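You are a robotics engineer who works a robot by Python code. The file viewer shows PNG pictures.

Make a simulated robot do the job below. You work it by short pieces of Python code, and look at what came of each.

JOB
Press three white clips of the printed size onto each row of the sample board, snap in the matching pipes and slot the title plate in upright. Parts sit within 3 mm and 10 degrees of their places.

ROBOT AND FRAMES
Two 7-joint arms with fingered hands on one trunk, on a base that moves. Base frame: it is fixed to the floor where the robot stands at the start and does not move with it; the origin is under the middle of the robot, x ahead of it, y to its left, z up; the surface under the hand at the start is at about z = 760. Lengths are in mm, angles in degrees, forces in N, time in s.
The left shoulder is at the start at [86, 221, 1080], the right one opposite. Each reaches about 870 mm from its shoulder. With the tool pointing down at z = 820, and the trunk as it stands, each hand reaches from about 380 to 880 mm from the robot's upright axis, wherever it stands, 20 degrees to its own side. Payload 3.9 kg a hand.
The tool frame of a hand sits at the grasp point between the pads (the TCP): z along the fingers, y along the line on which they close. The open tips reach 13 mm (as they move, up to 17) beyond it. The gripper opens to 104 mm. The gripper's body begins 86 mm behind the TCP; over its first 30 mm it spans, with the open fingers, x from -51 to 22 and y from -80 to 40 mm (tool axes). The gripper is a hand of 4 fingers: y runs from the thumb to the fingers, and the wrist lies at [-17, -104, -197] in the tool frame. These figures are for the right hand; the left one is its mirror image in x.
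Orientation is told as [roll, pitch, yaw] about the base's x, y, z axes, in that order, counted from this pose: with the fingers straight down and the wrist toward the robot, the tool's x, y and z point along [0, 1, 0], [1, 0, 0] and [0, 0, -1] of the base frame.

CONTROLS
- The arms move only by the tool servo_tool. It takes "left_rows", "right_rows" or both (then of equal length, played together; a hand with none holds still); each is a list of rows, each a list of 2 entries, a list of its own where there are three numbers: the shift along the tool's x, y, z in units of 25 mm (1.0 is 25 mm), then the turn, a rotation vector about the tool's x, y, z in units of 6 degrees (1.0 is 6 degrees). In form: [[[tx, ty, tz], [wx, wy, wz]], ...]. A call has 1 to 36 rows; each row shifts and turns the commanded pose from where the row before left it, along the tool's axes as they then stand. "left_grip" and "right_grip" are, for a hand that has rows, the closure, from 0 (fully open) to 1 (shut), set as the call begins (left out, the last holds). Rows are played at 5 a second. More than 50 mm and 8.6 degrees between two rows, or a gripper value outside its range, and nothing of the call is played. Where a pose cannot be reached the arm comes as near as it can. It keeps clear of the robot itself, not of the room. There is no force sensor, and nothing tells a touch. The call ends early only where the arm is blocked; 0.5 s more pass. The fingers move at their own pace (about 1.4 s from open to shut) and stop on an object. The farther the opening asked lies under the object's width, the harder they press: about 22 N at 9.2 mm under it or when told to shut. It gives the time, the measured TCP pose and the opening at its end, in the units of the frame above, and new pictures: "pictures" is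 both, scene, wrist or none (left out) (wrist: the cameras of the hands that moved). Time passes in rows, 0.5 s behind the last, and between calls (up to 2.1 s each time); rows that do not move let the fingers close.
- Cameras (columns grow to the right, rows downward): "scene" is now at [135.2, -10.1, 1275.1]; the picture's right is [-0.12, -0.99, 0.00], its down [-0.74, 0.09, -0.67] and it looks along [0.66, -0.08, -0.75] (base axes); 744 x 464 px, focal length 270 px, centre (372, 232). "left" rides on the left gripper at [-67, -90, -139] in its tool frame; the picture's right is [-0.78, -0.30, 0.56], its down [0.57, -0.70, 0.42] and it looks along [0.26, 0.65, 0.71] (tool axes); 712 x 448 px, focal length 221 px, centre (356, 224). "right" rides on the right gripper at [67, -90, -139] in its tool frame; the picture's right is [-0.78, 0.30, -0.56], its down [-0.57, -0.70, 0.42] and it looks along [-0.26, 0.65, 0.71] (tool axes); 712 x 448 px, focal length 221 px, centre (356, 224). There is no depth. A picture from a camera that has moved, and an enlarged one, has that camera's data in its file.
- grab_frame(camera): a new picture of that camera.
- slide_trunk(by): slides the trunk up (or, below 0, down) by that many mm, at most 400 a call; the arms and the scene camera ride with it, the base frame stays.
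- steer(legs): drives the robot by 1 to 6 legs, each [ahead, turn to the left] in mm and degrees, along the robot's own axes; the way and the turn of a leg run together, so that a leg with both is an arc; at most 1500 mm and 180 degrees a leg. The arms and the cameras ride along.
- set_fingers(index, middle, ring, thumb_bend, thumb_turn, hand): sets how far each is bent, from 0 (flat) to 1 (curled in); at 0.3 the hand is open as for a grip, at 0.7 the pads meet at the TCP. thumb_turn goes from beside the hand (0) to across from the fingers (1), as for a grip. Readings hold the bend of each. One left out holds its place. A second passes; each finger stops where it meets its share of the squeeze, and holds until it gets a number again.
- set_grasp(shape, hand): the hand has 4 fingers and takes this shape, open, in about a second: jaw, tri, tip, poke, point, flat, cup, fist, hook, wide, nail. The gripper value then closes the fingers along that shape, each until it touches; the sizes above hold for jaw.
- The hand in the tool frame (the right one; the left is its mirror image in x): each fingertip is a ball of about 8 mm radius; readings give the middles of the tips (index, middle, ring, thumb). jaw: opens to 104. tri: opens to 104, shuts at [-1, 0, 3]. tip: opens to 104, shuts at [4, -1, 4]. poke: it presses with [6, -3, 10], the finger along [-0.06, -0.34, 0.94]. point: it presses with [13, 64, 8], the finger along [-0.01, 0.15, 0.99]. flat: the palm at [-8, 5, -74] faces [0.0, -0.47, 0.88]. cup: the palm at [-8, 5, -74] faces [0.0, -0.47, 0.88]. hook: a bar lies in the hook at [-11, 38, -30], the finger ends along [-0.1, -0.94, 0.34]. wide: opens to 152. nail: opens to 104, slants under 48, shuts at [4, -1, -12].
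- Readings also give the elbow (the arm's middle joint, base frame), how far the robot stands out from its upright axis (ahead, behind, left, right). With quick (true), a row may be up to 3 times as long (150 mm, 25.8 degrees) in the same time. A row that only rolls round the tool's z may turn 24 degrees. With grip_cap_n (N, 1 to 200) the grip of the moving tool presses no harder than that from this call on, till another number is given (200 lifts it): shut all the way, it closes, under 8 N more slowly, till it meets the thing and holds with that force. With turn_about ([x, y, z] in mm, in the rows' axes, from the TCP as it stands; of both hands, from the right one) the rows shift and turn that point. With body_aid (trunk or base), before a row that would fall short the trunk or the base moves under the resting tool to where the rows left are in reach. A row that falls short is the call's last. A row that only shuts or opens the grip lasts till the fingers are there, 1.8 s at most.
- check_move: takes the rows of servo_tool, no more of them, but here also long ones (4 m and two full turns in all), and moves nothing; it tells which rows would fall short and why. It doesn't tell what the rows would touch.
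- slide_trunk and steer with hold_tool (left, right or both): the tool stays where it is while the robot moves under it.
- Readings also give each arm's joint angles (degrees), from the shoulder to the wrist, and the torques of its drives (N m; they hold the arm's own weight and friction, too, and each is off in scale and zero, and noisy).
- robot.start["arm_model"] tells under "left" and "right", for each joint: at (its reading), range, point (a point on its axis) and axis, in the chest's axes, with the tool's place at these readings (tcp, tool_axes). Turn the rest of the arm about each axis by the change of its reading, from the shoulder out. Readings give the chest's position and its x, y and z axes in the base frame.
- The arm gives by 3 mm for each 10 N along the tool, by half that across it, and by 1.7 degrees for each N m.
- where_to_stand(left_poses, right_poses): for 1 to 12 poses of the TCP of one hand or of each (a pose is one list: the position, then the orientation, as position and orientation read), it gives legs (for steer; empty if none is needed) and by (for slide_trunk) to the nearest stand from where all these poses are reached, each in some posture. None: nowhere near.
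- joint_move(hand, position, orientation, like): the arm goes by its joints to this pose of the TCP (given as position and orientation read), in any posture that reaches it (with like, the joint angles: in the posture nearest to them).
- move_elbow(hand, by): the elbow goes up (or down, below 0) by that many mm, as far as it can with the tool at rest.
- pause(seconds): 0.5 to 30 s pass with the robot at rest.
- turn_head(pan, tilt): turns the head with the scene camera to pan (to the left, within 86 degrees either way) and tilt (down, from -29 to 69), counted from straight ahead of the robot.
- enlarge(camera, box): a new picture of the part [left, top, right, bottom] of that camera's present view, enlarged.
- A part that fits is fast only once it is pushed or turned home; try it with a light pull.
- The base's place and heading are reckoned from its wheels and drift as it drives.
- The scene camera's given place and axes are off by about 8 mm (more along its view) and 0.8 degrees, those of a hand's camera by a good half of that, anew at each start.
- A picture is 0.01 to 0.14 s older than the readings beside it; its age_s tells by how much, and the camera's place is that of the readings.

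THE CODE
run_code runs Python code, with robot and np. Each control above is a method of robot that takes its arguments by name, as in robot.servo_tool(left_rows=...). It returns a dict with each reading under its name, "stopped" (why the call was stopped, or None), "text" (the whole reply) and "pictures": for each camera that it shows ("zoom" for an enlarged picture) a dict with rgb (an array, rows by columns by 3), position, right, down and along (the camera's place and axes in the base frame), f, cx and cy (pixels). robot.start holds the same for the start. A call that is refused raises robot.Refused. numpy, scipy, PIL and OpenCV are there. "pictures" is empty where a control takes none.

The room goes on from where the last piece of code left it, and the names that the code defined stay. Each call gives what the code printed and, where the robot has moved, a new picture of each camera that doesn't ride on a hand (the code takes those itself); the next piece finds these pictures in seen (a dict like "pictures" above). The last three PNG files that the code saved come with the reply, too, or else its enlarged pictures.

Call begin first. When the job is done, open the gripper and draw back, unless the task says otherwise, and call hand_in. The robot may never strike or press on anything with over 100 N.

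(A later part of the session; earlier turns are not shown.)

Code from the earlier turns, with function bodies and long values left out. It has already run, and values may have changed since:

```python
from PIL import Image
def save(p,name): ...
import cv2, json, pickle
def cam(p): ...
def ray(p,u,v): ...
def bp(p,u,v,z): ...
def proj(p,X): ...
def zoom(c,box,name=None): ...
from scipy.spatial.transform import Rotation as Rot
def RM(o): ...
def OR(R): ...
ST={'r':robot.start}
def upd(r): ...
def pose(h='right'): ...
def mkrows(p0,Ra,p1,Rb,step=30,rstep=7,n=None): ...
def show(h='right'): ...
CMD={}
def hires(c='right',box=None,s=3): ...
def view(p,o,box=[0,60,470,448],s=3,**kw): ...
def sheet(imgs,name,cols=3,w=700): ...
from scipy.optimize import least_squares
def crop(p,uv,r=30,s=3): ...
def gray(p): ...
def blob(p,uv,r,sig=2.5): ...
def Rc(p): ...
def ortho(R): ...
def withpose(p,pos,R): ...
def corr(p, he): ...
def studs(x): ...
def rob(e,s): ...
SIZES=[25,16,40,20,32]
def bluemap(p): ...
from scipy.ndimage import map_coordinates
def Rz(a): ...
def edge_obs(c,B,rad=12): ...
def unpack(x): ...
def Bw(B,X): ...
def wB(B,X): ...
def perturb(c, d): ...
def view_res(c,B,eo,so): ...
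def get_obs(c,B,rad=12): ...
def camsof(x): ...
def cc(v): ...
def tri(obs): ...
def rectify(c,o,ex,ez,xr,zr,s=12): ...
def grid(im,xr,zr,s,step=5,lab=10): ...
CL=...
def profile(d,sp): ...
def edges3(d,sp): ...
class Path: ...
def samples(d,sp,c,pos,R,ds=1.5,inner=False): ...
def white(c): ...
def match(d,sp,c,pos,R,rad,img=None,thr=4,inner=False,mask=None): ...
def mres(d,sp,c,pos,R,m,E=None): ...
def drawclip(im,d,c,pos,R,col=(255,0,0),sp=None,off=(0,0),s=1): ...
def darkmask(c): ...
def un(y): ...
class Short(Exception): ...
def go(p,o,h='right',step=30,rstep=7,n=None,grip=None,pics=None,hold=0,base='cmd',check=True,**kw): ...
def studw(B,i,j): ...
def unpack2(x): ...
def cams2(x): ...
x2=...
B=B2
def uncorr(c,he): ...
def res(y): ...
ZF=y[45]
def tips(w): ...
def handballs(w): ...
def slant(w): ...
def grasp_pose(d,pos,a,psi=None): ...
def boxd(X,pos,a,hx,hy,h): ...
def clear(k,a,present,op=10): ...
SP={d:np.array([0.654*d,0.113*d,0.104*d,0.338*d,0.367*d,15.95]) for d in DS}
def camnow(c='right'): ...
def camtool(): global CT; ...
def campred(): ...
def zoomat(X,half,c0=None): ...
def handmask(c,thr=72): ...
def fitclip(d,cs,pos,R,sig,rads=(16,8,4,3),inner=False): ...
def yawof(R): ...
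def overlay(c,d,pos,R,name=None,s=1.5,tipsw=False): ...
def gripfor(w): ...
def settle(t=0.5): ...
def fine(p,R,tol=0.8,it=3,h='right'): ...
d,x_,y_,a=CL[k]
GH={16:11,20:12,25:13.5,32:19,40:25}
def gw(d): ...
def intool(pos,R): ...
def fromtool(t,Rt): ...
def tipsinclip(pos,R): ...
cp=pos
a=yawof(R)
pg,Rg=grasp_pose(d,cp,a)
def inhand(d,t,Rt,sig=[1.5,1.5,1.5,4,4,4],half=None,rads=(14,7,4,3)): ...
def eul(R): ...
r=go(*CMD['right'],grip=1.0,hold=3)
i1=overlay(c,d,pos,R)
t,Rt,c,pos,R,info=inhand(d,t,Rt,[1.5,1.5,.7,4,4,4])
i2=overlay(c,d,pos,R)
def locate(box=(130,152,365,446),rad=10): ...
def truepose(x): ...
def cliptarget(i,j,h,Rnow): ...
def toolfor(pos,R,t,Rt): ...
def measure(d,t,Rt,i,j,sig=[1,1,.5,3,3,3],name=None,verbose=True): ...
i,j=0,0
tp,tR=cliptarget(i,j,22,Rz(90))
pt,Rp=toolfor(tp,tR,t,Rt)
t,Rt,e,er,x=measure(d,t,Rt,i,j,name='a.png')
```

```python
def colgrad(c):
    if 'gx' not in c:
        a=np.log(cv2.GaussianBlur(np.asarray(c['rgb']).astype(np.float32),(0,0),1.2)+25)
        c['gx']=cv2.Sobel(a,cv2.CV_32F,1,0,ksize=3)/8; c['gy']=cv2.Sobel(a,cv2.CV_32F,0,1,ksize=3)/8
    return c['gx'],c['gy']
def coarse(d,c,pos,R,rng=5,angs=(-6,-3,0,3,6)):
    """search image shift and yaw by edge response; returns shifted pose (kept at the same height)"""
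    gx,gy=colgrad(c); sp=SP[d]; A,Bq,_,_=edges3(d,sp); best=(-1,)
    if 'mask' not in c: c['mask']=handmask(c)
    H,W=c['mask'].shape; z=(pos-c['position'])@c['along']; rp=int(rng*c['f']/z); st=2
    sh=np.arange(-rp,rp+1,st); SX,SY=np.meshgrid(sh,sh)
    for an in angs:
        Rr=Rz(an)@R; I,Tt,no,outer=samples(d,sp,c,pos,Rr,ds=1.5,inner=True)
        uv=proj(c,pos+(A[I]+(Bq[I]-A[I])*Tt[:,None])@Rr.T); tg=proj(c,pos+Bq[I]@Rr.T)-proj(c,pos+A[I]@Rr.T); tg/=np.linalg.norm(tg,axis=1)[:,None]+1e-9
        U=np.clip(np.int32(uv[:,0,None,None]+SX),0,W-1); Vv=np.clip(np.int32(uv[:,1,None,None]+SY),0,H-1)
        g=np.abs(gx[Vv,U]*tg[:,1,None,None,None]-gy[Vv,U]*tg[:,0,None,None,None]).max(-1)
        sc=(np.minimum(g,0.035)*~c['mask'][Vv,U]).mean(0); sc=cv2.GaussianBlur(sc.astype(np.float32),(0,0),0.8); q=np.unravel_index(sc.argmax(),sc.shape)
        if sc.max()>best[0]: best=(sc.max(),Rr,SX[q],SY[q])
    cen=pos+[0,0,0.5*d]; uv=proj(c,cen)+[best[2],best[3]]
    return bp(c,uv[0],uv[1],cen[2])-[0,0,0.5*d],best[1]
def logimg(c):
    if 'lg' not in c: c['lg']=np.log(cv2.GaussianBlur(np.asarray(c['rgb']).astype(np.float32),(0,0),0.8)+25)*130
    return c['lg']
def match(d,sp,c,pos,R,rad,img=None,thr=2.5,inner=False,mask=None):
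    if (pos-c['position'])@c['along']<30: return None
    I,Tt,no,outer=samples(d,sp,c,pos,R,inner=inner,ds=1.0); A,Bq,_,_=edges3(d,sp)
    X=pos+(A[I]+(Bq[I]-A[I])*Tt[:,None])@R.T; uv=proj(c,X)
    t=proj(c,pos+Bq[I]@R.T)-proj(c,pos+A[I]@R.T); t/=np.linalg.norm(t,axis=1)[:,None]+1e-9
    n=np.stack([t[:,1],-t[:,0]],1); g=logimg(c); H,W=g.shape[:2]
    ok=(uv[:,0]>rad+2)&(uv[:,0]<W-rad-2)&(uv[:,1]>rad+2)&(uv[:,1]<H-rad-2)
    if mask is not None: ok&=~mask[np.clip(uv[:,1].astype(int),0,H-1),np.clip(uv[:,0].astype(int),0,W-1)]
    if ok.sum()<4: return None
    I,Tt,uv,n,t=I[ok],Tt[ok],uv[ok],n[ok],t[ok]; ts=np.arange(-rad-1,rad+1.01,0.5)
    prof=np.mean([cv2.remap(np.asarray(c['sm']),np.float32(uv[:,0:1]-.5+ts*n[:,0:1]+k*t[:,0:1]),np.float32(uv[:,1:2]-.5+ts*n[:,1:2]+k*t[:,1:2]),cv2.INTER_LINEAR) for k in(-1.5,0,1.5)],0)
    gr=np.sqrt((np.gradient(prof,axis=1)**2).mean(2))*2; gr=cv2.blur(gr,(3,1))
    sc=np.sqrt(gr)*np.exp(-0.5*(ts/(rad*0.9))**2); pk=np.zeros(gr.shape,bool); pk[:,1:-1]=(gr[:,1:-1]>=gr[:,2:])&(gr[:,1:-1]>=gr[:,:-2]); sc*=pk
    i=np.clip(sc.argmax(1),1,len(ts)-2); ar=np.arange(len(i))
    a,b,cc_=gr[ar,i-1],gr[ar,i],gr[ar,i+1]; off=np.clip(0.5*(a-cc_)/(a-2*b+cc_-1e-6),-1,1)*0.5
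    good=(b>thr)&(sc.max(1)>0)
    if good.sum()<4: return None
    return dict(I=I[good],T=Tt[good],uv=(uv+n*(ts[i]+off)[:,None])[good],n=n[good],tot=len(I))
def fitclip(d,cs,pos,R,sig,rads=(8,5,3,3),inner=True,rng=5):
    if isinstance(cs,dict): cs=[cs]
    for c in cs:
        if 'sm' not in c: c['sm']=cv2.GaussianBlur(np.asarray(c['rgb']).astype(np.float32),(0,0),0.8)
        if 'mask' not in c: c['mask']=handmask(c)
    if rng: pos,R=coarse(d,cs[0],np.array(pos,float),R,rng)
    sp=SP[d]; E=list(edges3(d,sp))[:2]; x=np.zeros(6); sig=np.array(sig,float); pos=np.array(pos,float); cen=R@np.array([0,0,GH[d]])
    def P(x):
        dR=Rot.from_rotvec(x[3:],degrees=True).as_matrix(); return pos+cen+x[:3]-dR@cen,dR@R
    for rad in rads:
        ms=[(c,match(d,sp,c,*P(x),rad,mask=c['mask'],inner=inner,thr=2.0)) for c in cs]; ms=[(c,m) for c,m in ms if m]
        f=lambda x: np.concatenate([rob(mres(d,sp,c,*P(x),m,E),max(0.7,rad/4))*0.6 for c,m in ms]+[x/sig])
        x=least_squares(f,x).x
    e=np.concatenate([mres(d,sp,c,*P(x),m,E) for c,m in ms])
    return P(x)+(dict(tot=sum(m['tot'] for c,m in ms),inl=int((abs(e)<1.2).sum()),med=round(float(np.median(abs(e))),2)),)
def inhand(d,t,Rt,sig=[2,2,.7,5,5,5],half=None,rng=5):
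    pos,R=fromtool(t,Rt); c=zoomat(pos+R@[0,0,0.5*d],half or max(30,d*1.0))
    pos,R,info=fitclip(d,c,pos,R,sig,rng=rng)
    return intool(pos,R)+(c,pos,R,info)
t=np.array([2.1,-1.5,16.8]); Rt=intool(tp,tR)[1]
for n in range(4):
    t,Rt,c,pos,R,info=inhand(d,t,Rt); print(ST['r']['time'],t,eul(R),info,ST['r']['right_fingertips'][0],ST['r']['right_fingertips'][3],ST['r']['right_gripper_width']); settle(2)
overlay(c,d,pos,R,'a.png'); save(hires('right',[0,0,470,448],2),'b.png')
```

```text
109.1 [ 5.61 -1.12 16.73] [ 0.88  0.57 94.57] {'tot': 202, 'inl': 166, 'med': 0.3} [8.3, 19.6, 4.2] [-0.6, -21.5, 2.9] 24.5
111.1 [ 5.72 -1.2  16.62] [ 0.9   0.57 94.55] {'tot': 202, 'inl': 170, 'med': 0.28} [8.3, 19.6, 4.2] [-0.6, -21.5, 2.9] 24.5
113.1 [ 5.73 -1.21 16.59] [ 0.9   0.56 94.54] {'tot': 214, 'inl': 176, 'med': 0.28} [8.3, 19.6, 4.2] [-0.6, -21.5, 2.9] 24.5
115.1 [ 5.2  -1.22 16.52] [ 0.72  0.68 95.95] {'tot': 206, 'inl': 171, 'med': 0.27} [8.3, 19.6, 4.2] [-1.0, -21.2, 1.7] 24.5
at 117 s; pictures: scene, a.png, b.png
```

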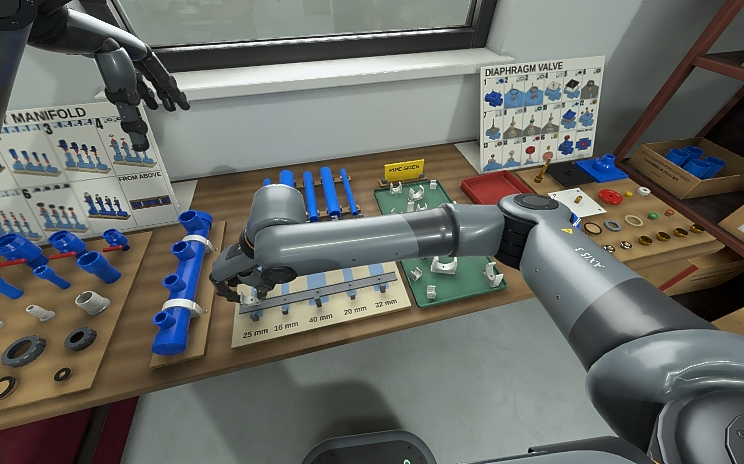

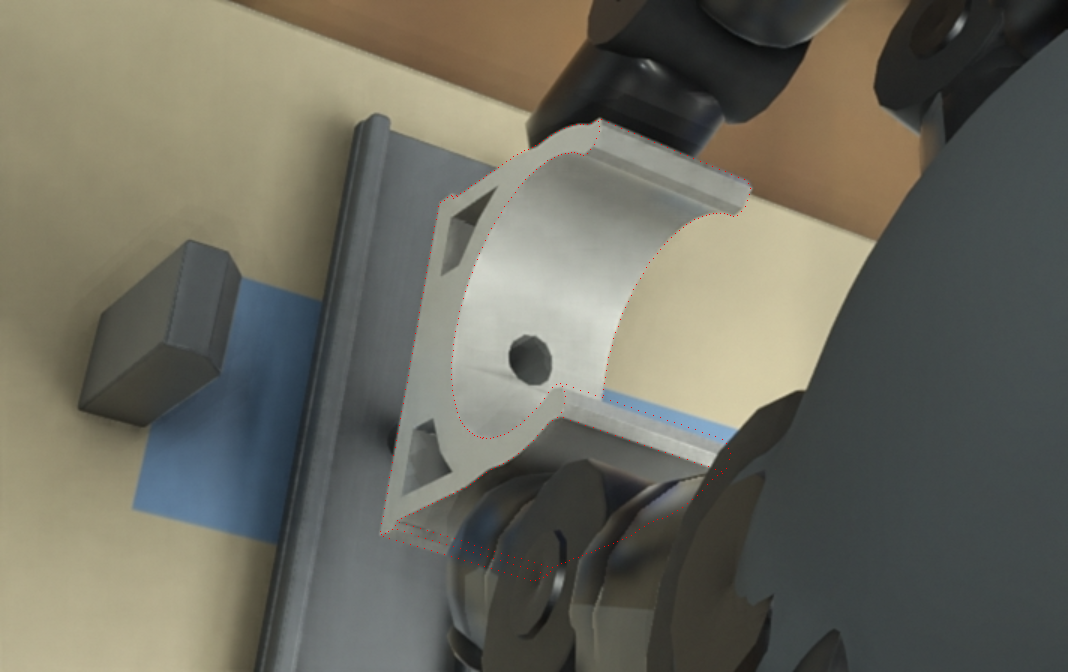

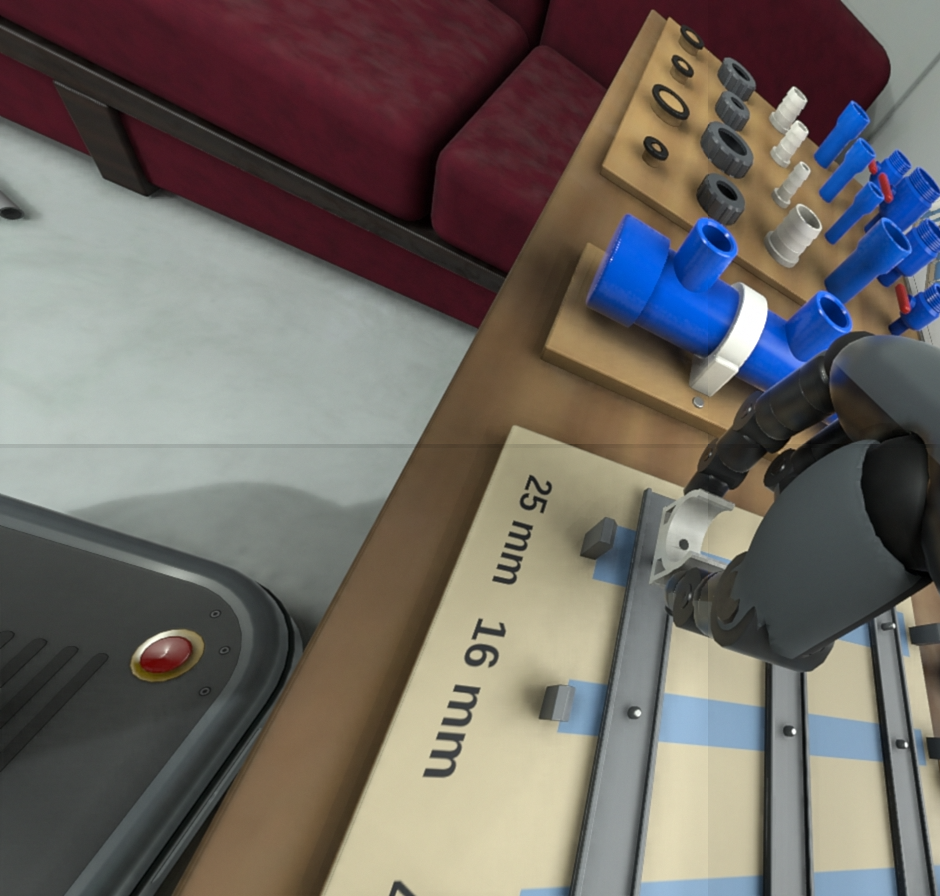

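```python
VC=cams2(x2); xr=(-160,135); yr=(-195,175); s=4
st=[]
for c in VC:
    im=rectify(c,B['o'],B['R'][:,0],B['R'][:,1],xr,yr,s).astype(np.float32); v=im.sum(2)>0
    v=cv2.erode(v.astype(np.uint8),np.ones((9,9),np.uint8))>0; im[~v]=np.nan; st.append(im)
ORT=np.nan_to_num(np.nanmedian(np.array(st),0)).astype(np.uint8)
Image.fromarray(grid(ORT,xr,yr,s,20,20)).save('a.png')
```

```text
code31:7: RuntimeWarning: All-NaN slice encountered
  ORT=np.nan_to_num(np.nanmedian(np.array(st),0)).astype(np.uint8)
at 117 s; pictures: a.png
```

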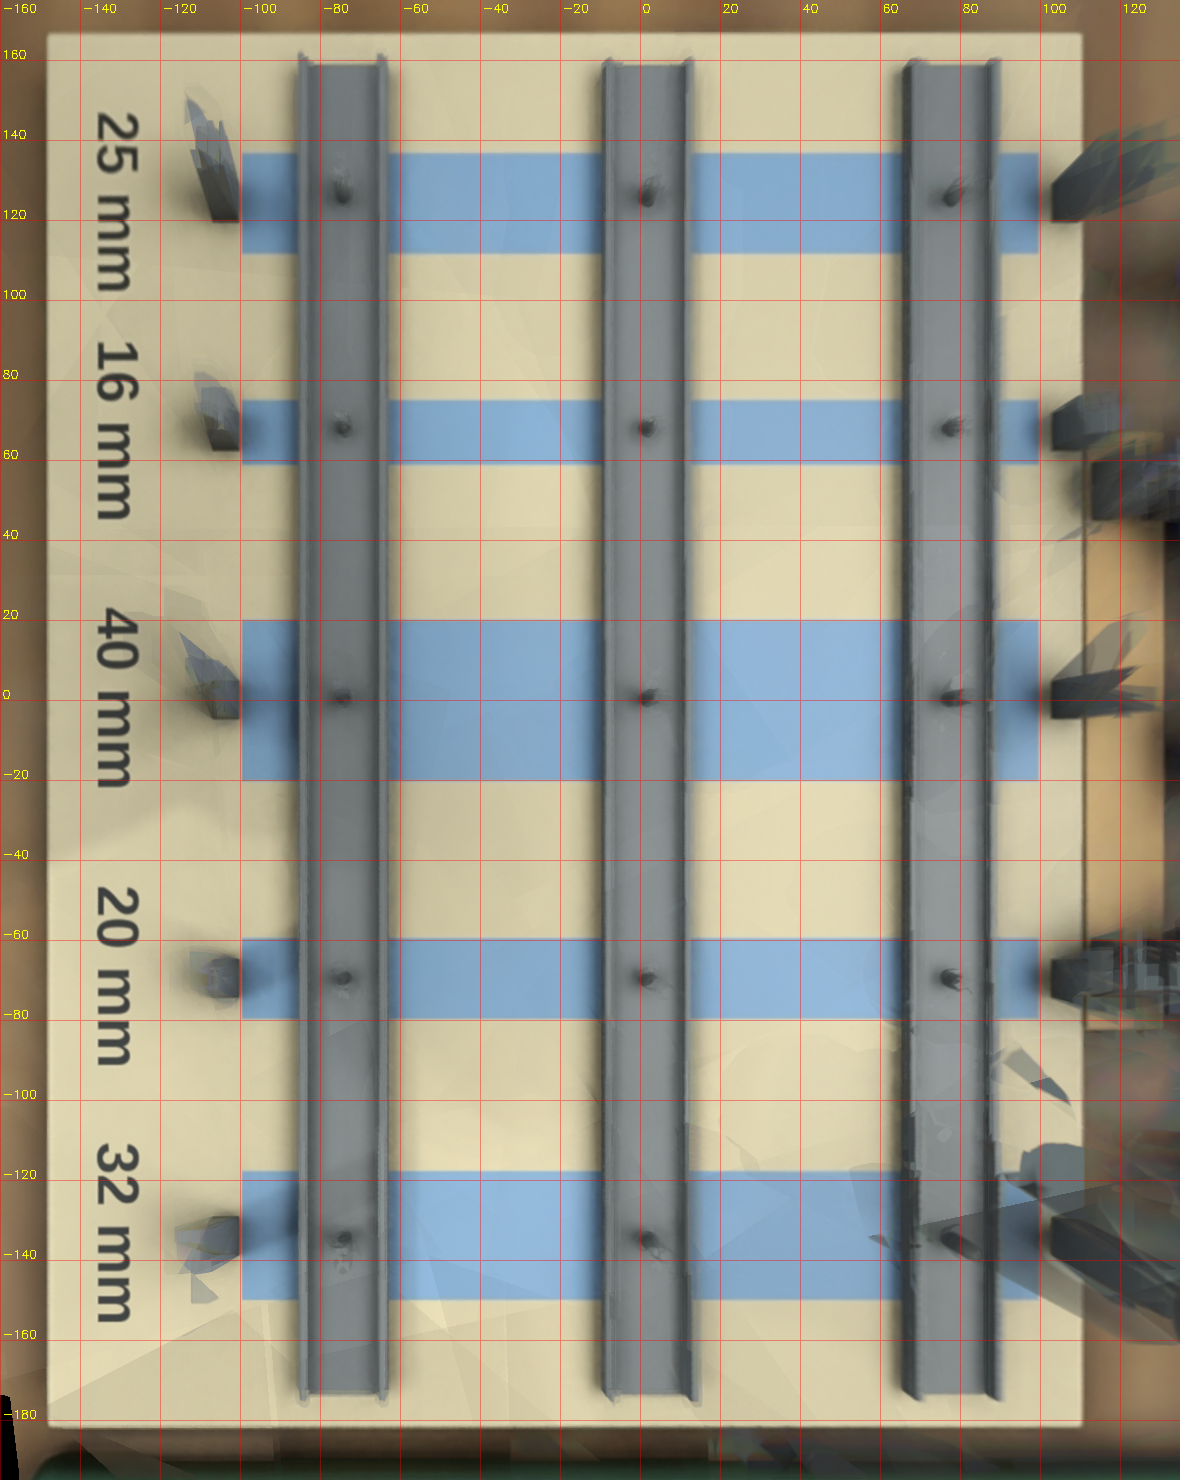

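```python
OG=cv2.cvtColor(ORT,cv2.COLOR_RGB2GRAY); OXR=(-160,135); OYR=(-195,175)
TP=[(-130.5,yy) for yy in (139,114,82,57,15,-10,-54,-80,-119,-144)]
def text_obs(c):
    out=[]; H,W=c['rgb'].shape[:2]
    for (px,py) in TP:
        cor=proj(c,Bw(B,[[px+a,py+b,0] for a in(-11,11) for b in(-14,14)]))
        if (Bw(B,[px,py,0])-c['position'])@c['along']<30 or cor.min()<2 or cor[:,0].max()>W-2 or cor[:,1].max()>H-2: continue
        im=cv2.cvtColor(rectify(c,B['o'],B['R'][:,0],B['R'][:,1],(px-11,px+11),(py-14,py+14),4),cv2.COLOR_RGB2GRAY)
        u0=int((px-8-OXR[0])*4); v0=int((OYR[1]-py-11)*4); tm=OG[v0:v0+88,u0:u0+64]
        r=cv2.matchTemplate(im,tm,cv2.TM_CCOEFF_NORMED); q=np.unravel_index(r.argmax(),r.shape)
        if r.max()<0.85 or min(q)<1 or q[0]>r.shape[0]-2 or q[1]>r.shape[1]-2: continue
        sub=lambda a,b,c_:0.5*(a-c_)/(a-2*b+c_)
        du=q[1]+sub(*r[q[0],q[1]-1:q[1]+2])-12; dv=q[0]+sub(*r[q[0]-1:q[0]+2,q[1]])-12
        out.append((Bw(B,[px,py,0]),proj(c,Bw(B,[px+du/4,py-dv/4,0]))))
    return out
def edge_obs(c,B,rad=12):
    bm=bluemap(c); H,W=bm.shape; out=[]; pts=[]
    for j in range(5):
        for sg in(-1,1):
            for u in [-96,-91,-55,-48,-42,-36,-30,-23,-17,20,26,33,39,45,52,58,95]:
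                pts.append((1,j,sg,np.array([u,B['vs'][j]+sg*B['ws'][j]/2,0]),np.array([0,sg,0]),np.array([1,0,0])))
            for t in(-0.4,-0.3,0.3,0.4):
                pts.append((0,j,sg,np.array([sg*B['L']/2,B['vs'][j]+t*B['ws'][j],0]),np.array([sg,0,0]),np.array([0,1,0])))
    m=6; ts=np.arange(-rad-3,rad+3.01,0.5); gr=gray(c)
    for ax,j,sg,X,nrm,tan in pts:
        Xw=B['o']+B['R']@X
        if (Xw-c['position'])@c['along']<20: continue
        a=proj(c,Xw)
        if not(rad+5<a[0]<W-rad-5 and rad+5<a[1]<H-rad-5): continue
        t=proj(c,Xw+B['R']@tan*0.5)-a; t/=np.linalg.norm(t); n=np.array([t[1],-t[0]])
        if n@(proj(c,Xw+B['R']@nrm*0.5)-a)<0: n=-n
        prof=np.mean([map_coordinates(bm,[a[1]-.5+ts*n[1]+k*t[1],a[0]-.5+ts*n[0]+k*t[0]],order=1) for k in(-2,0,2)],0)
        d=cv2.GaussianBlur(prof.reshape(1,-1),(0,0),2)[0]; d=np.gradient(d); i=d.argmin()
        if i<m or i>len(ts)-m-1: continue
        hi,lo=prof[i-m],prof[i+m]
        if not(0.07<hi<0.3 and -0.16<lo<-0.035): continue
        seg=prof[i-m:i+m+1]; fr=np.clip((seg-lo)/(hi-lo),0,1); t0=ts[i-m]+0.5*(fr.sum()-0.5)
        out.append((ax,j,sg,a+t0*n))
    return out
def locpic(h,sig=[1,1,1,.1,.1,.1],rads=(9,5)):
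    bluemap(h); gray(h); x=np.zeros(6); sig=np.array(sig); k=h['f']/664
    for rd in rads:
        c=perturb(h,x); eo=edge_obs(c,B,rd); to=text_obs(c); so=[]
        for key in B['st']:
            if key in DONE: continue
            X=studw(B,*key)
            if (X-c['position'])@c['along']>20:
                b=blob(h,proj(c,X),rd,sig=1.8)
                if b is not None: so.append((key,b))
        def f(x):
            c=perturb(h,x); o=[view_res(c,B,eo,so),x/sig]
            if to: o.append(rob((proj(c,np.array([q[0] for q in to]))-np.array([q[1] for q in to])).ravel()/0.25,2))
            return np.concatenate(o)
        sol=least_squares(f,x); x=sol.x
    sd=np.sqrt(np.diag(np.linalg.inv(sol.jac.T@sol.jac)))[:3]
    return x,perturb(h,x),(len(eo),len(so),len(to),round(float(sol.fun.std()),2),np.round(sd,2).tolist())
def locate(): return locpic(cc(hires('right',[114,150,470,448],2)))
DONE={}
def measure(d,t,Rt,i,j,sig=[2,2,.5,4,4,4],name=None,verbose=True):
    t,Rt,c,pos,R,info=inhand(d,t,Rt,sig)
    x,hc,linfo=locate(); p0,Ra=truepose(x); pw,Rw=p0+Ra@t,Ra@Rt
    tp,tR=cliptarget(i,j,0,Rw); e=(pw-tp)@B['R']; er=Rot.from_matrix(Rw@tR.T).as_rotvec(degrees=True)@B['R']
    if verbose: print('clip-stud',e,'rot',er,'| t',t,info,linfo,x[:3])
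    if name:
        im=overlay(c,d,pos,R); ct=perturb(c,x)
        for hh in (0,B['sh'][j]-1.5): cv2.circle(im,tuple(np.int32(proj(ct,tp+[0,0,hh])*1.5)),4,(0,0,255),1)
        Image.fromarray(im).save(name)
    return t,Rt,e,er,x
def correct(e,er,h,t,gain=1.0,step=8):
    """shift/turn the command so that the clip comes to height h over its seat"""
    p,Ra=CMD['right']; dR=Rot.from_rotvec(-B['R']@er*gain,degrees=True).as_matrix(); cpos=p+Ra@t
    cpos2=cpos+B['R']@((np.array([0,0,h])-e)*[gain,gain,1]); R2=dR@Ra
    go(cpos2-R2@t,R2,step=step,hold=2)
t,Rt,e,er,x=measure(d,t,Rt,i,j)
for n in range(3):
    correct(e,er,12,t); t,Rt,e,er,x=measure(d,t,Rt,i,j,name='a.png'); print('   cmd-read',CMD['right'][0]-pose()[0])
```

```text
clip-stud [-1.97  0.06 20.17] rot [-0.67  0.84 -2.08] | t [ 5.35 -1.2  16.54] {'tot': 202, 'inl': 167, 'med': 0.27} (68, 4, 4, 0.36, [0.05, 0.08, 0.16]) [ 0.67 -0.99 -0.63]
clip-stud [-0.42  0.47 12.19] rot [-0.14 -0.25 -1.2 ] | t [ 3.83 -1.88 17.23] {'tot': 184, 'inl': 157, 'med': 0.32} (53, 4, 4, 0.24, [0.05, 0.07, 0.15]) [-0.67 -0.62  0.33]
   cmd-read [-0.01 -0.9   1.56]
clip-stud [ 0.4   0.26 11.26] rot [-0.07  0.08  0.12] | t [ 4.99 -0.55 17.14] {'tot': 186, 'inl': 159, 'med': 0.28} (52, 4, 4, 0.21, [0.05, 0.07, 0.14]) [-0.26 -0.12  0.45]
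   cmd-read [-0.88  0.64  2.55]
clip-stud [-0.81 -0.44 12.34] rot [-0.01  0.13  0.05] | t [ 5.22 -1.05 17.52] {'tot': 189, 'inl': 159, 'med': 0.32} (53, 4, 4, 0.14, [0.05, 0.07, 0.15]) [ 0.16 -0.5  -0.08]
   cmd-read [-0.07  0.29  1.3 ]
at 119 s; pictures: scene, a.png
```

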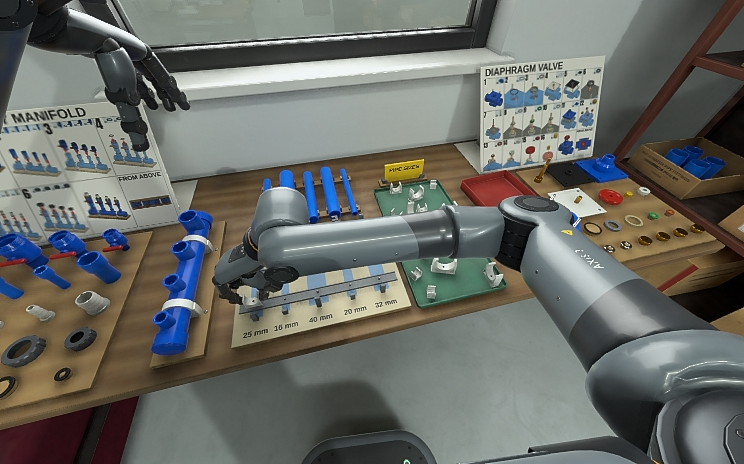

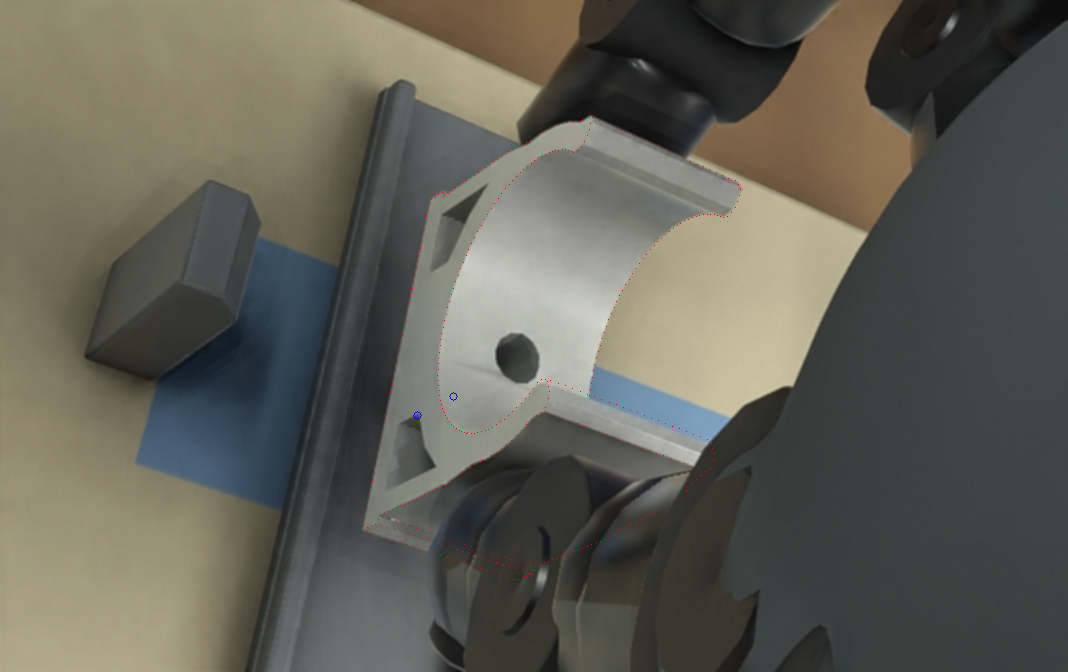

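```python
for h in (9,6,3):
    correct(e,er*0,h,t,gain=0.7); t,Rt,e,er,x=measure(d,t,Rt,i,j,name='a.png'); print('   cmd-read',CMD['right'][0]-pose()[0],ST['r']['right_joint torques'],ST['r']['right_fingertips'][0],ST['r']['right_fingertips'][3])
    if e[2]>h+1.5: break
```

```text
clip-stud [ 0.41 -0.83  9.66] rot [-0.06  0.25 -0.04] | t [ 3.12 -1.27 18.45] {'tot': 164, 'inl': 128, 'med': 0.42} (51, 5, 4, 0.41, [0.05, 0.07, 0.14]) [-1.54  0.03  0.79]
   cmd-read [-0.45  1.08  0.55] [15.49, 0.47, 8.86, 3.83, -0.93, 0.65, 0.06] [8.3, 19.6, 4.2] [-0.3, -21.0, 2.6]
clip-stud [0.41 0.43 6.08] rot [-0.18  2.8   0.04] | t [ 5.   -2.01 17.15] {'tot': 203, 'inl': 162, 'med': 0.36} (50, 4, 4, 0.19, [0.05, 0.06, 0.14]) [-0.21  0.57 -0.8 ]
   cmd-read [-1.21  0.31  0.19] [15.68, 0.56, 8.23, 3.28, -0.76, 0.62, -0.03] [8.3, 19.6, 4.2] [0.4, -22.2, 2.9]
clip-stud [-0.31 -0.18  2.99] rot [-0.18  1.16 -0.15] | t [ 3.25 -1.56 17.6 ] {'tot': 208, 'inl': 188, 'med': 0.29} (50, 5, 4, 0.49, [0.05, 0.06, 0.13]) [ 0.11 -0.23  0.68]
   cmd-read [1.24 0.18 1.21] [15.36, 0.47, 8.93, 3.44, -0.98, 0.78, 0.0] [8.3, 19.6, 4.2] [0.4, -22.2, 2.9]
at 122 s; pictures: scene, a.png
```

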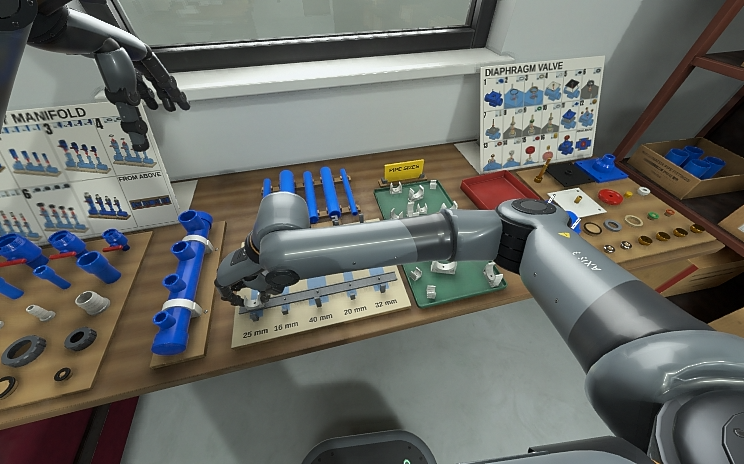

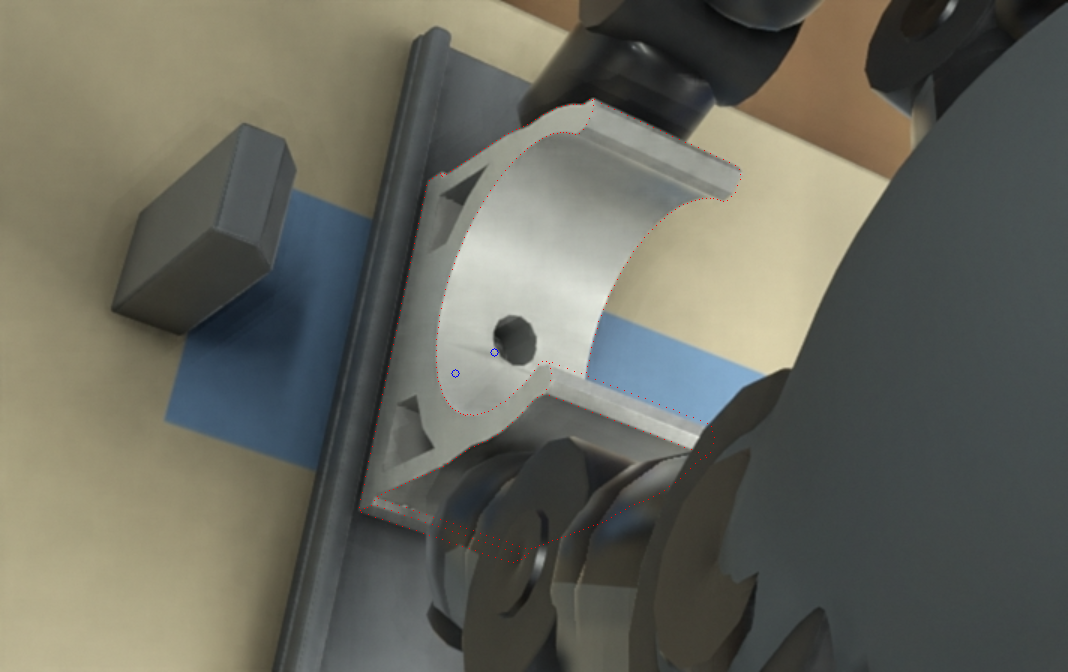

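```python
for n in range(4):
    go(CMD['right'][0]+[0,0,-2],CMD['right'][1],n=1,hold=2); t,Rt,e,er,x=measure(d,t,Rt,i,j,sig=[2,2,1,4,4,4],name='a.png'); print('   cmd-read',CMD['right'][0]-pose()[0],pose()[0],ST['r']['right_joint torques'],ST['r']['right_fingertips'][0],ST['r']['right_fingertips'][3])
```

```text
clip-stud [-0.02  0.48  1.04] rot [ 0.78 -0.65  0.27] | t [ 4.28 -1.72 17.99] {'tot': 182, 'inl': 149, 'med': 0.47} (50, 4, 4, 0.32, [0.05, 0.06, 0.13]) [-0.19  0.33 -0.3 ]
   cmd-read [-0.26 -0.02 -0.19] [416.6 189.9 794.8] [15.25, 0.9, 9.0, 3.63, -0.74, 0.88, -0.02] [8.3, 19.6, 4.2] [0.4, -22.2, 2.9]
clip-stud [0.38 0.65 0.13] rot [ 0.84 -0.87  0.28] | t [ 4.19 -0.7  17.98] {'tot': 185, 'inl': 147, 'med': 0.5} (50, 3, 4, 0.15, [0.05, 0.06, 0.13]) [0.34 0.14 0.59]
   cmd-read [ 0.04  0.58 -0.39] [416.3 189.3 793. ] [15.1, 0.6, 7.65, 3.43, -0.66, 0.49, -0.02] [8.3, 19.6, 4.2] [0.4, -22.2, 2.9]
clip-stud [0.39 0.54 0.16] rot [ 1.12 -1.06  0.35] | t [ 4.04 -0.62 17.8 ] {'tot': 187, 'inl': 136, 'med': 0.48} (50, 3, 4, 0.2, [0.05, 0.06, 0.13]) [0.3  0.13 0.64]
   cmd-read [ 0.14  0.78 -2.19] [416.2 189.1 792.8] [14.39, 0.7, 6.62, 3.01, -0.58, 0.49, -0.04] [8.3, 19.6, 4.2] [0.4, -22.2, 2.9]
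clip-stud [ 1.7   2.77 -2.74] rot [ 2.44 -1.76 -2.37] | t [ 3.37  1.78 18.52] {'tot': 213, 'inl': 133, 'med': 0.57} (50, 3, 4, 0.28, [0.05, 0.06, 0.13]) [ 0.42  0.05 -1.35]
   cmd-read [ 0.14  0.68 -3.99] [416.2 189.2 792.6] [13.09, 0.44, 4.93, 2.69, -0.36, 0.18, -0.07] [8.3, 19.6, 4.2] [0.4, -22.2, 2.9]
at 124 s; pictures: scene, a.png
```

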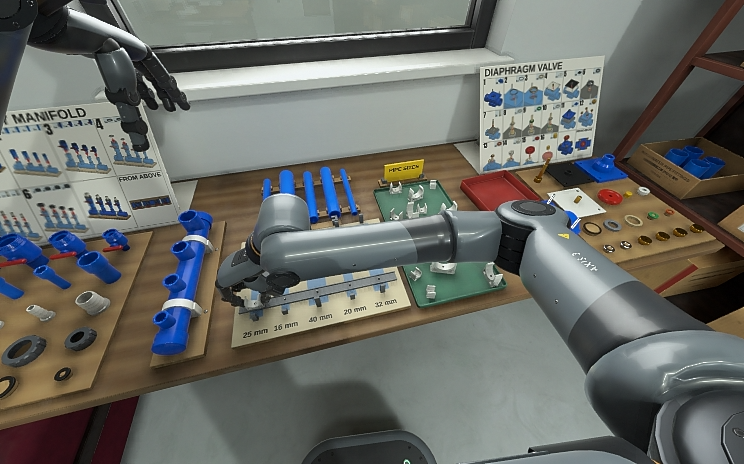

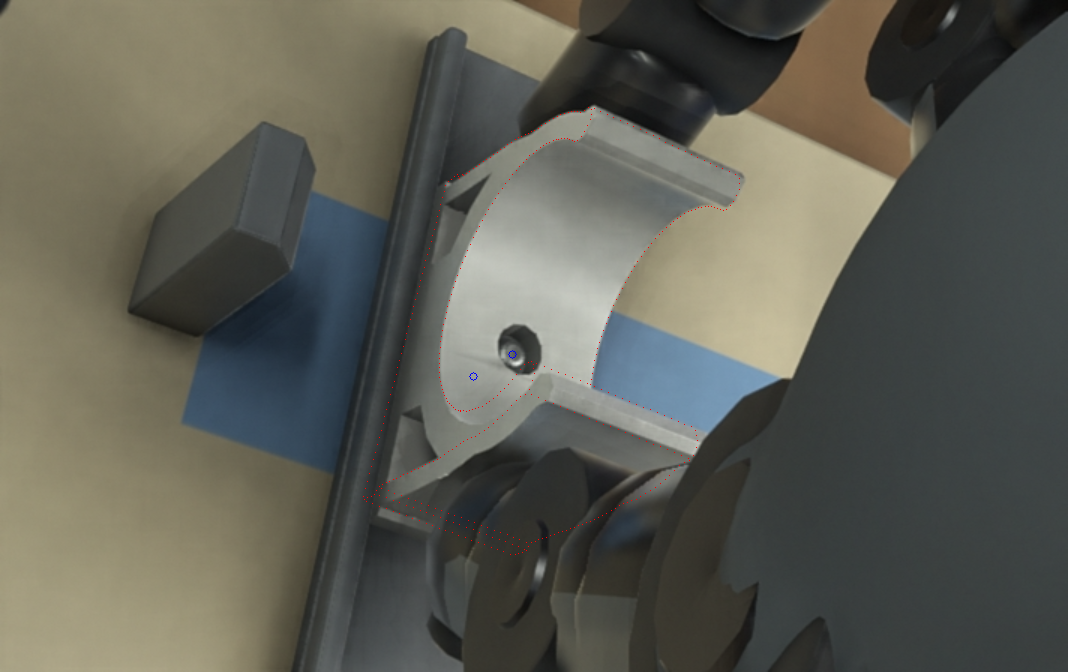

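```python
for dz in (4,1,1):
    go(CMD['right'][0]+[0,0,dz],CMD['right'][1],n=1,hold=2); print('   cmd-read',CMD['right'][0]-pose()[0],pose()[0],ST['r']['right_joint torques'])
t,Rt=intool(*cliptarget(i,j,0,Rz(90)))
t,Rt,e,er,x=measure(d,t,Rt,i,j,sig=[2,2,.5,2,2,2],name='a.png')
```

```text
cmd-read [ 0.14  0.78 -0.39] [416.2 189.1 793. ] [14.42, 0.11, 7.63, 3.18, -0.77, 0.64, -0.01]
   cmd-read [-0.06  0.48  0.41] [416.4 189.4 793.2] [15.76, 0.0, 9.52, 3.65, -1.04, 1.23, 0.0]
   cmd-read [0.04 0.48 1.31] [416.3 189.4 793.3] [15.96, -0.23, 9.24, 3.34, -1.18, 1.14, 0.03]
clip-stud [ 1.25  2.32 -2.02] rot [ 2.07 -1.41 -2.51] | t [ 3.33  0.77 18.26] {'tot': 212, 'inl': 113, 'med': 0.75} (50, 3, 4, 0.3, [0.05, 0.06, 0.13]) [-0.03  0.28 -1.6 ]
at 127 s; pictures: scene, a.png
```

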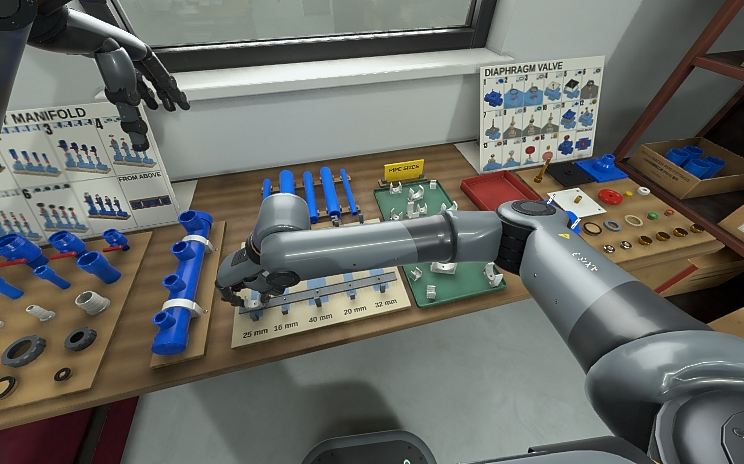

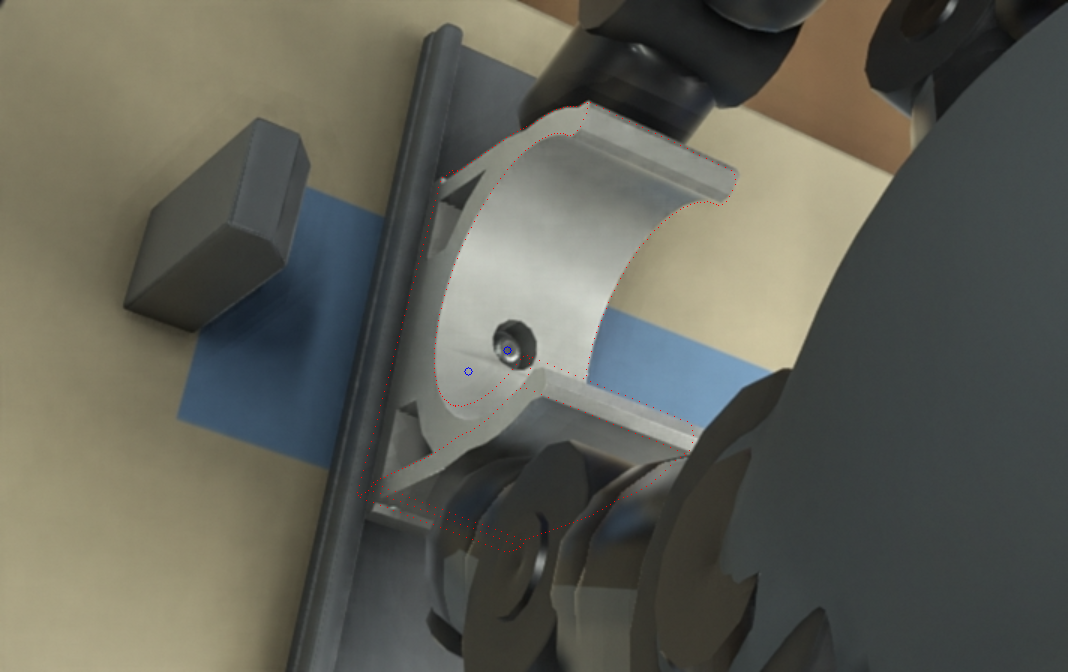

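```python
for dz in (1.5,-2.7):
    go(CMD['right'][0]+[0,0,dz],CMD['right'][1],n=1,hold=2); print('   cmd-read',CMD['right'][0]-pose()[0],pose()[0],ST['r']['right_joint torques'])
go(*CMD['right'],grip=gripfor(gw(d)+9),hold=2); show()
go(CMD['right'][0]+[0,0,45],CMD['right'][1],step=12); settle(); show()
DONE[(0,0)]=6
_e3=edges3
def edges3(d,sp):
    A,Bq,N1,N2=_e3(d,sp); Ri=d/2+0.05; rh=2.1; an=np.linspace(0,2*np.pi,15)
    Pp=np.stack([rh*np.cos(an),rh*np.sin(an),sp[3]+Ri-np.sqrt(Ri**2-(rh*np.cos(an))**2)+0.05],1)
    return np.vstack([A,Pp[:-1]]),np.vstack([Bq,Pp[1:]]),np.vstack([N1,np.tile([0,0,1.],(14,1))]),np.vstack([N2,np.tile([0,0,.3],(14,1))])
_fit=fitclip
def fitclip(d,cs,pos,R,sig,rads=(8,5,3,3),inner=True,rng=5):
    a=_fit(d,cs,pos,R,sig,rads,inner,0)
    if not rng or a[2]['inl']>0.82*a[2]['tot']: return a
    b=_fit(d,cs,pos,R,sig,rads,inner,rng)
    return a if a[2]['inl']/a[2]['tot']>=b[2]['inl']/b[2]['tot'] else b
def checkseat(i,j,name=None):
    d=SIZES[j]; x,hc,li=locate(); tp,tR=cliptarget(i,j,0,Rz(90)); c=perturb(zoomat(tp+[0,0,d*.5],max(30,d)),x)
    pos,R,info=fitclip(d,c,tp,tR,[.3,.3,2,1,1,2],rng=0); e=(pos-tp)@B['R']; er=Rot.from_matrix(R@tR.T).as_rotvec(degrees=True)@B['R']
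    print('seat',(i,j),e,er,info,li); return overlay(c,d,pos,R,name),e
checkseat(0,0,'a.png');
```

```text
cmd-read [-0.46  0.48  2.61] [416.8 189.4 793.5] [17.24, 0.45, 11.02, 3.5, -1.46, 1.4, -0.01]
   cmd-read [-0.36  0.68  0.31] [416.7 189.2 793.1] [15.57, 0.58, 8.55, 3.37, -0.91, 0.69, -0.02]
t 129.7 right [417.6, 189.5, 793.4] [0.5, -0.8, 85.2] w 41.0 q [66.9, 25.7, -74.4, 108.4, 64.1, -53.2, 10.5] elb [358.0, -258.6, 985.8]
t 131.4 right [416.3, 190.6, 837.4] [0.5, -0.8, 85.2] w 41.0 q [71.5, 27.3, -71.1, 110.9, 69.2, -56.1, 12.0] elb [364.5, -264.1, 1010.2]
seat (0, 0) [-0.27 -0.26  0.77] [-0.17 -0.07 -0.19] {'tot': 322, 'inl': 249, 'med': 0.38} (74, 4, 4, 0.29, [0.07, 0.11, 0.16])
at 131 s; pictures: scene, a.png
```

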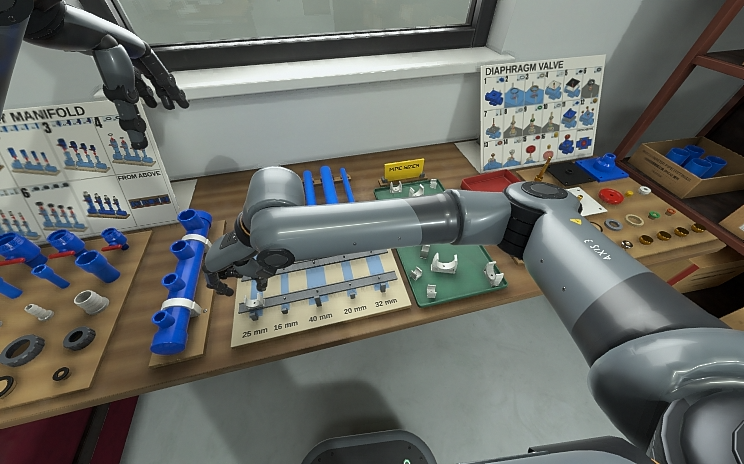

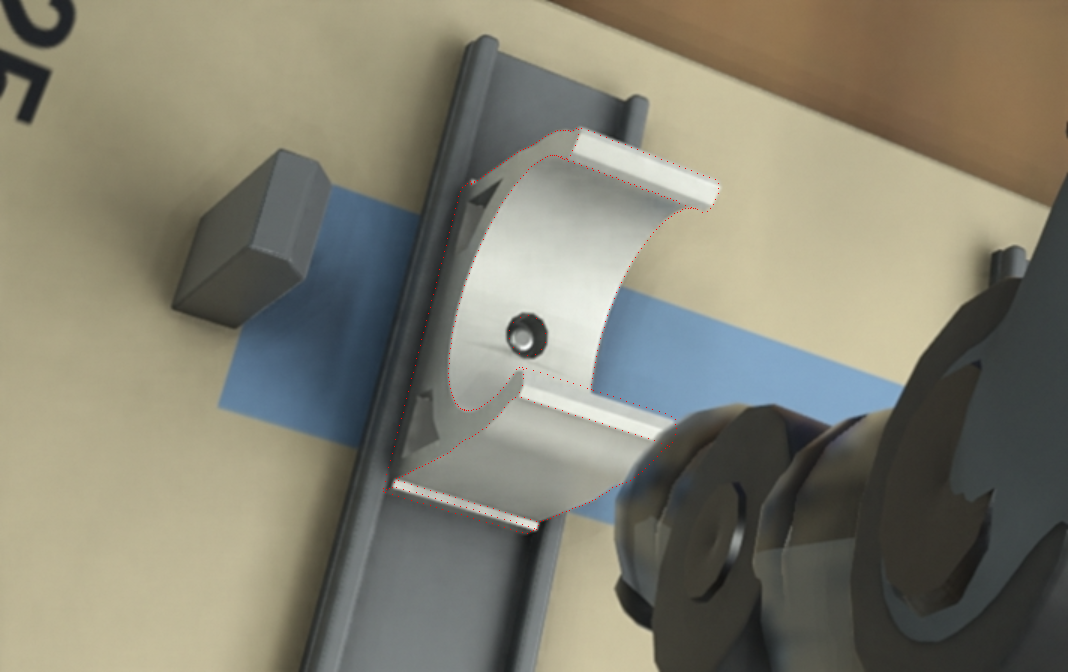

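```python
del CL[6]
go(CMD['right'][0]+[0,0,50],CMD['right'][1])
go([600,-100,900],[0,0,30])
r=upd(robot.set_grasp(shape='poke',hand='right')); print(r['right_fingertips'],r['right_bend'],r['right_gripper_width'])
def lookclip(k,name=None,sig=[3,3,.3,.01,.01,8],rng=5):
    d,x_,y_,a=CL[k]; cp=np.array([x_,y_,ZF]); c=zoomat(cp+[0,0,d*.5],max(30,d))
    pos,R,info=fitclip(d,c,cp,Rz(a),sig,rng=rng); a2=yawof(R); a2=a+(a2-a+90)%180-90
    print('clip',k,pos,round(a2,1),info)
    if info['inl']>0.6*info['tot']: CL[k]=[d,pos[0],pos[1],a2]
    else: print('  POOR FIT')
    return overlay(c,d,pos,R,name),info
k=15; d,x_,y_,a=CL[k]; Rg=RM([0,0,a-8]); ti=np.array(r['right_fingertips'][0])
go(np.array([x_,y_,ZF+60])-Rg@ti,Rg); settle(); show(); print(ST['r']['right_fingertips'])
lookclip(k,'a.png'); save(hires('right',[150,150,506,374],2),'b.png')
```

```text
[[7.2, 5.7, 5.3], [-11.2, -3.3, -41.8], [-30.4, -6.7, -47.8], [11.2, 0.9, -37.4]] [0.69, 0.9, 0.91, 1.0, 0.95] 0.0
t 139.3 right [746.9, -273.3, 832.3] [-0.3, 0.1, -21.4] w 0.0 q [63.1, 51.8, -62.2, 77.1, 46.5, -67.7, 65.4] elb [319.3, -385.9, 1027.5]
[[6.6, -0.9, 3.0], [-11.2, -3.5, -46.5], [-30.0, -6.8, -53.7], [7.4, -3.2, -40.1]]
clip 15 [ 755.28 -269.73  766.78] -13.2 {'tot': 280, 'inl': 256, 'med': 0.27}
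at 139 s; pictures: scene, a.png, b.png
```

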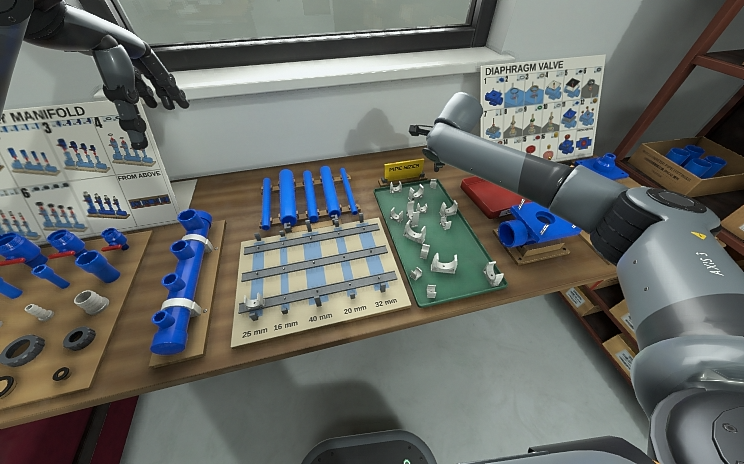

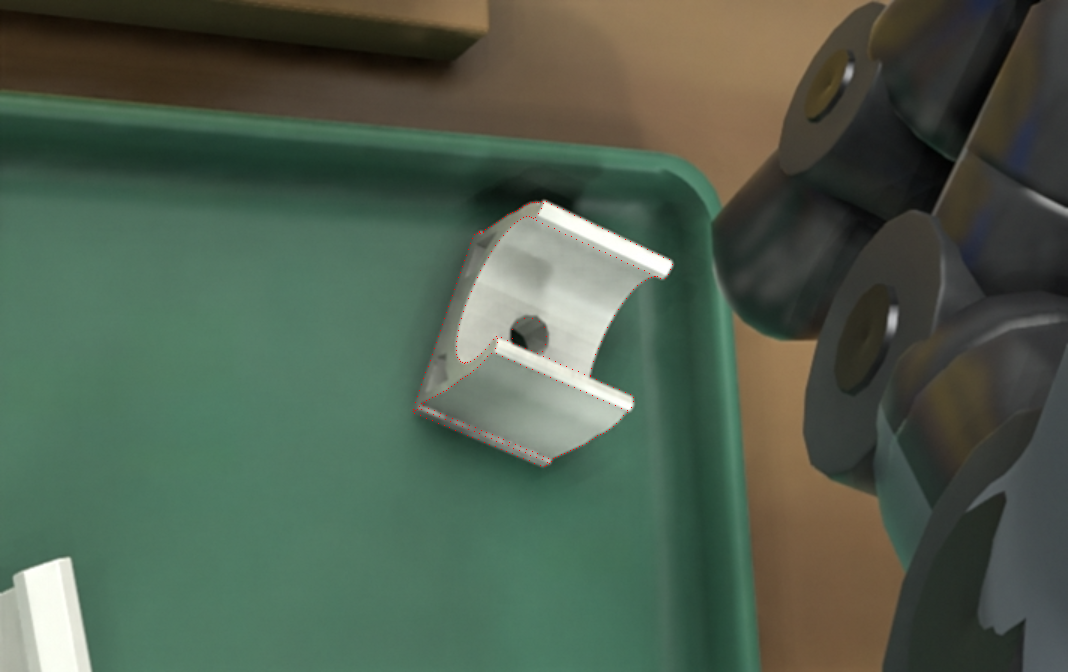

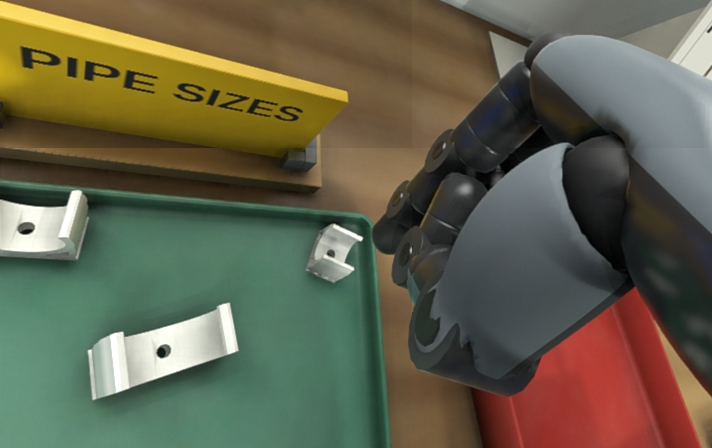

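```python
PK=np.array([6.6,-0.5,3.0])
d,x_,y_,a=CL[k]; cp=np.array([x_,y_,ZF]); ax=Rz(a)[:,0]
pt=cp+[0,0,30]-Rg@PK
go(pt,Rg,step=12,hold=1); print(fine(pt,Rg,0.6))
go(CMD['right'][0]+[0,0,-7.2],Rg,step=4,hold=1); print(pt-[0,0,7.2]-pose()[0])
i1,_=lookclip(k)
go(CMD['right'][0]-ax*10,Rg,step=3,hold=1); print(CMD['right'][0]-pose()[0])
CL[k][1]-=ax[0]*9; CL[k][2]-=ax[1]*9
i2,_=lookclip(k)
Image.fromarray(np.vstack([i1,i2])).save('a.png')
```

```text
[-0.16  1.25  0.27]
[ 0.74 -0.25  0.37]
clip 15 [ 756.37 -269.98  766.6 ] -13.2 {'tot': 215, 'inl': 187, 'med': 0.4}
[1.09 2.11 2.26]
clip 15 [ 752.58 -270.41  766.77] -12.7 {'tot': 183, 'inl': 62, 'med': 1.18}
  POOR FIT
at 144 s; pictures: scene, a.png
```

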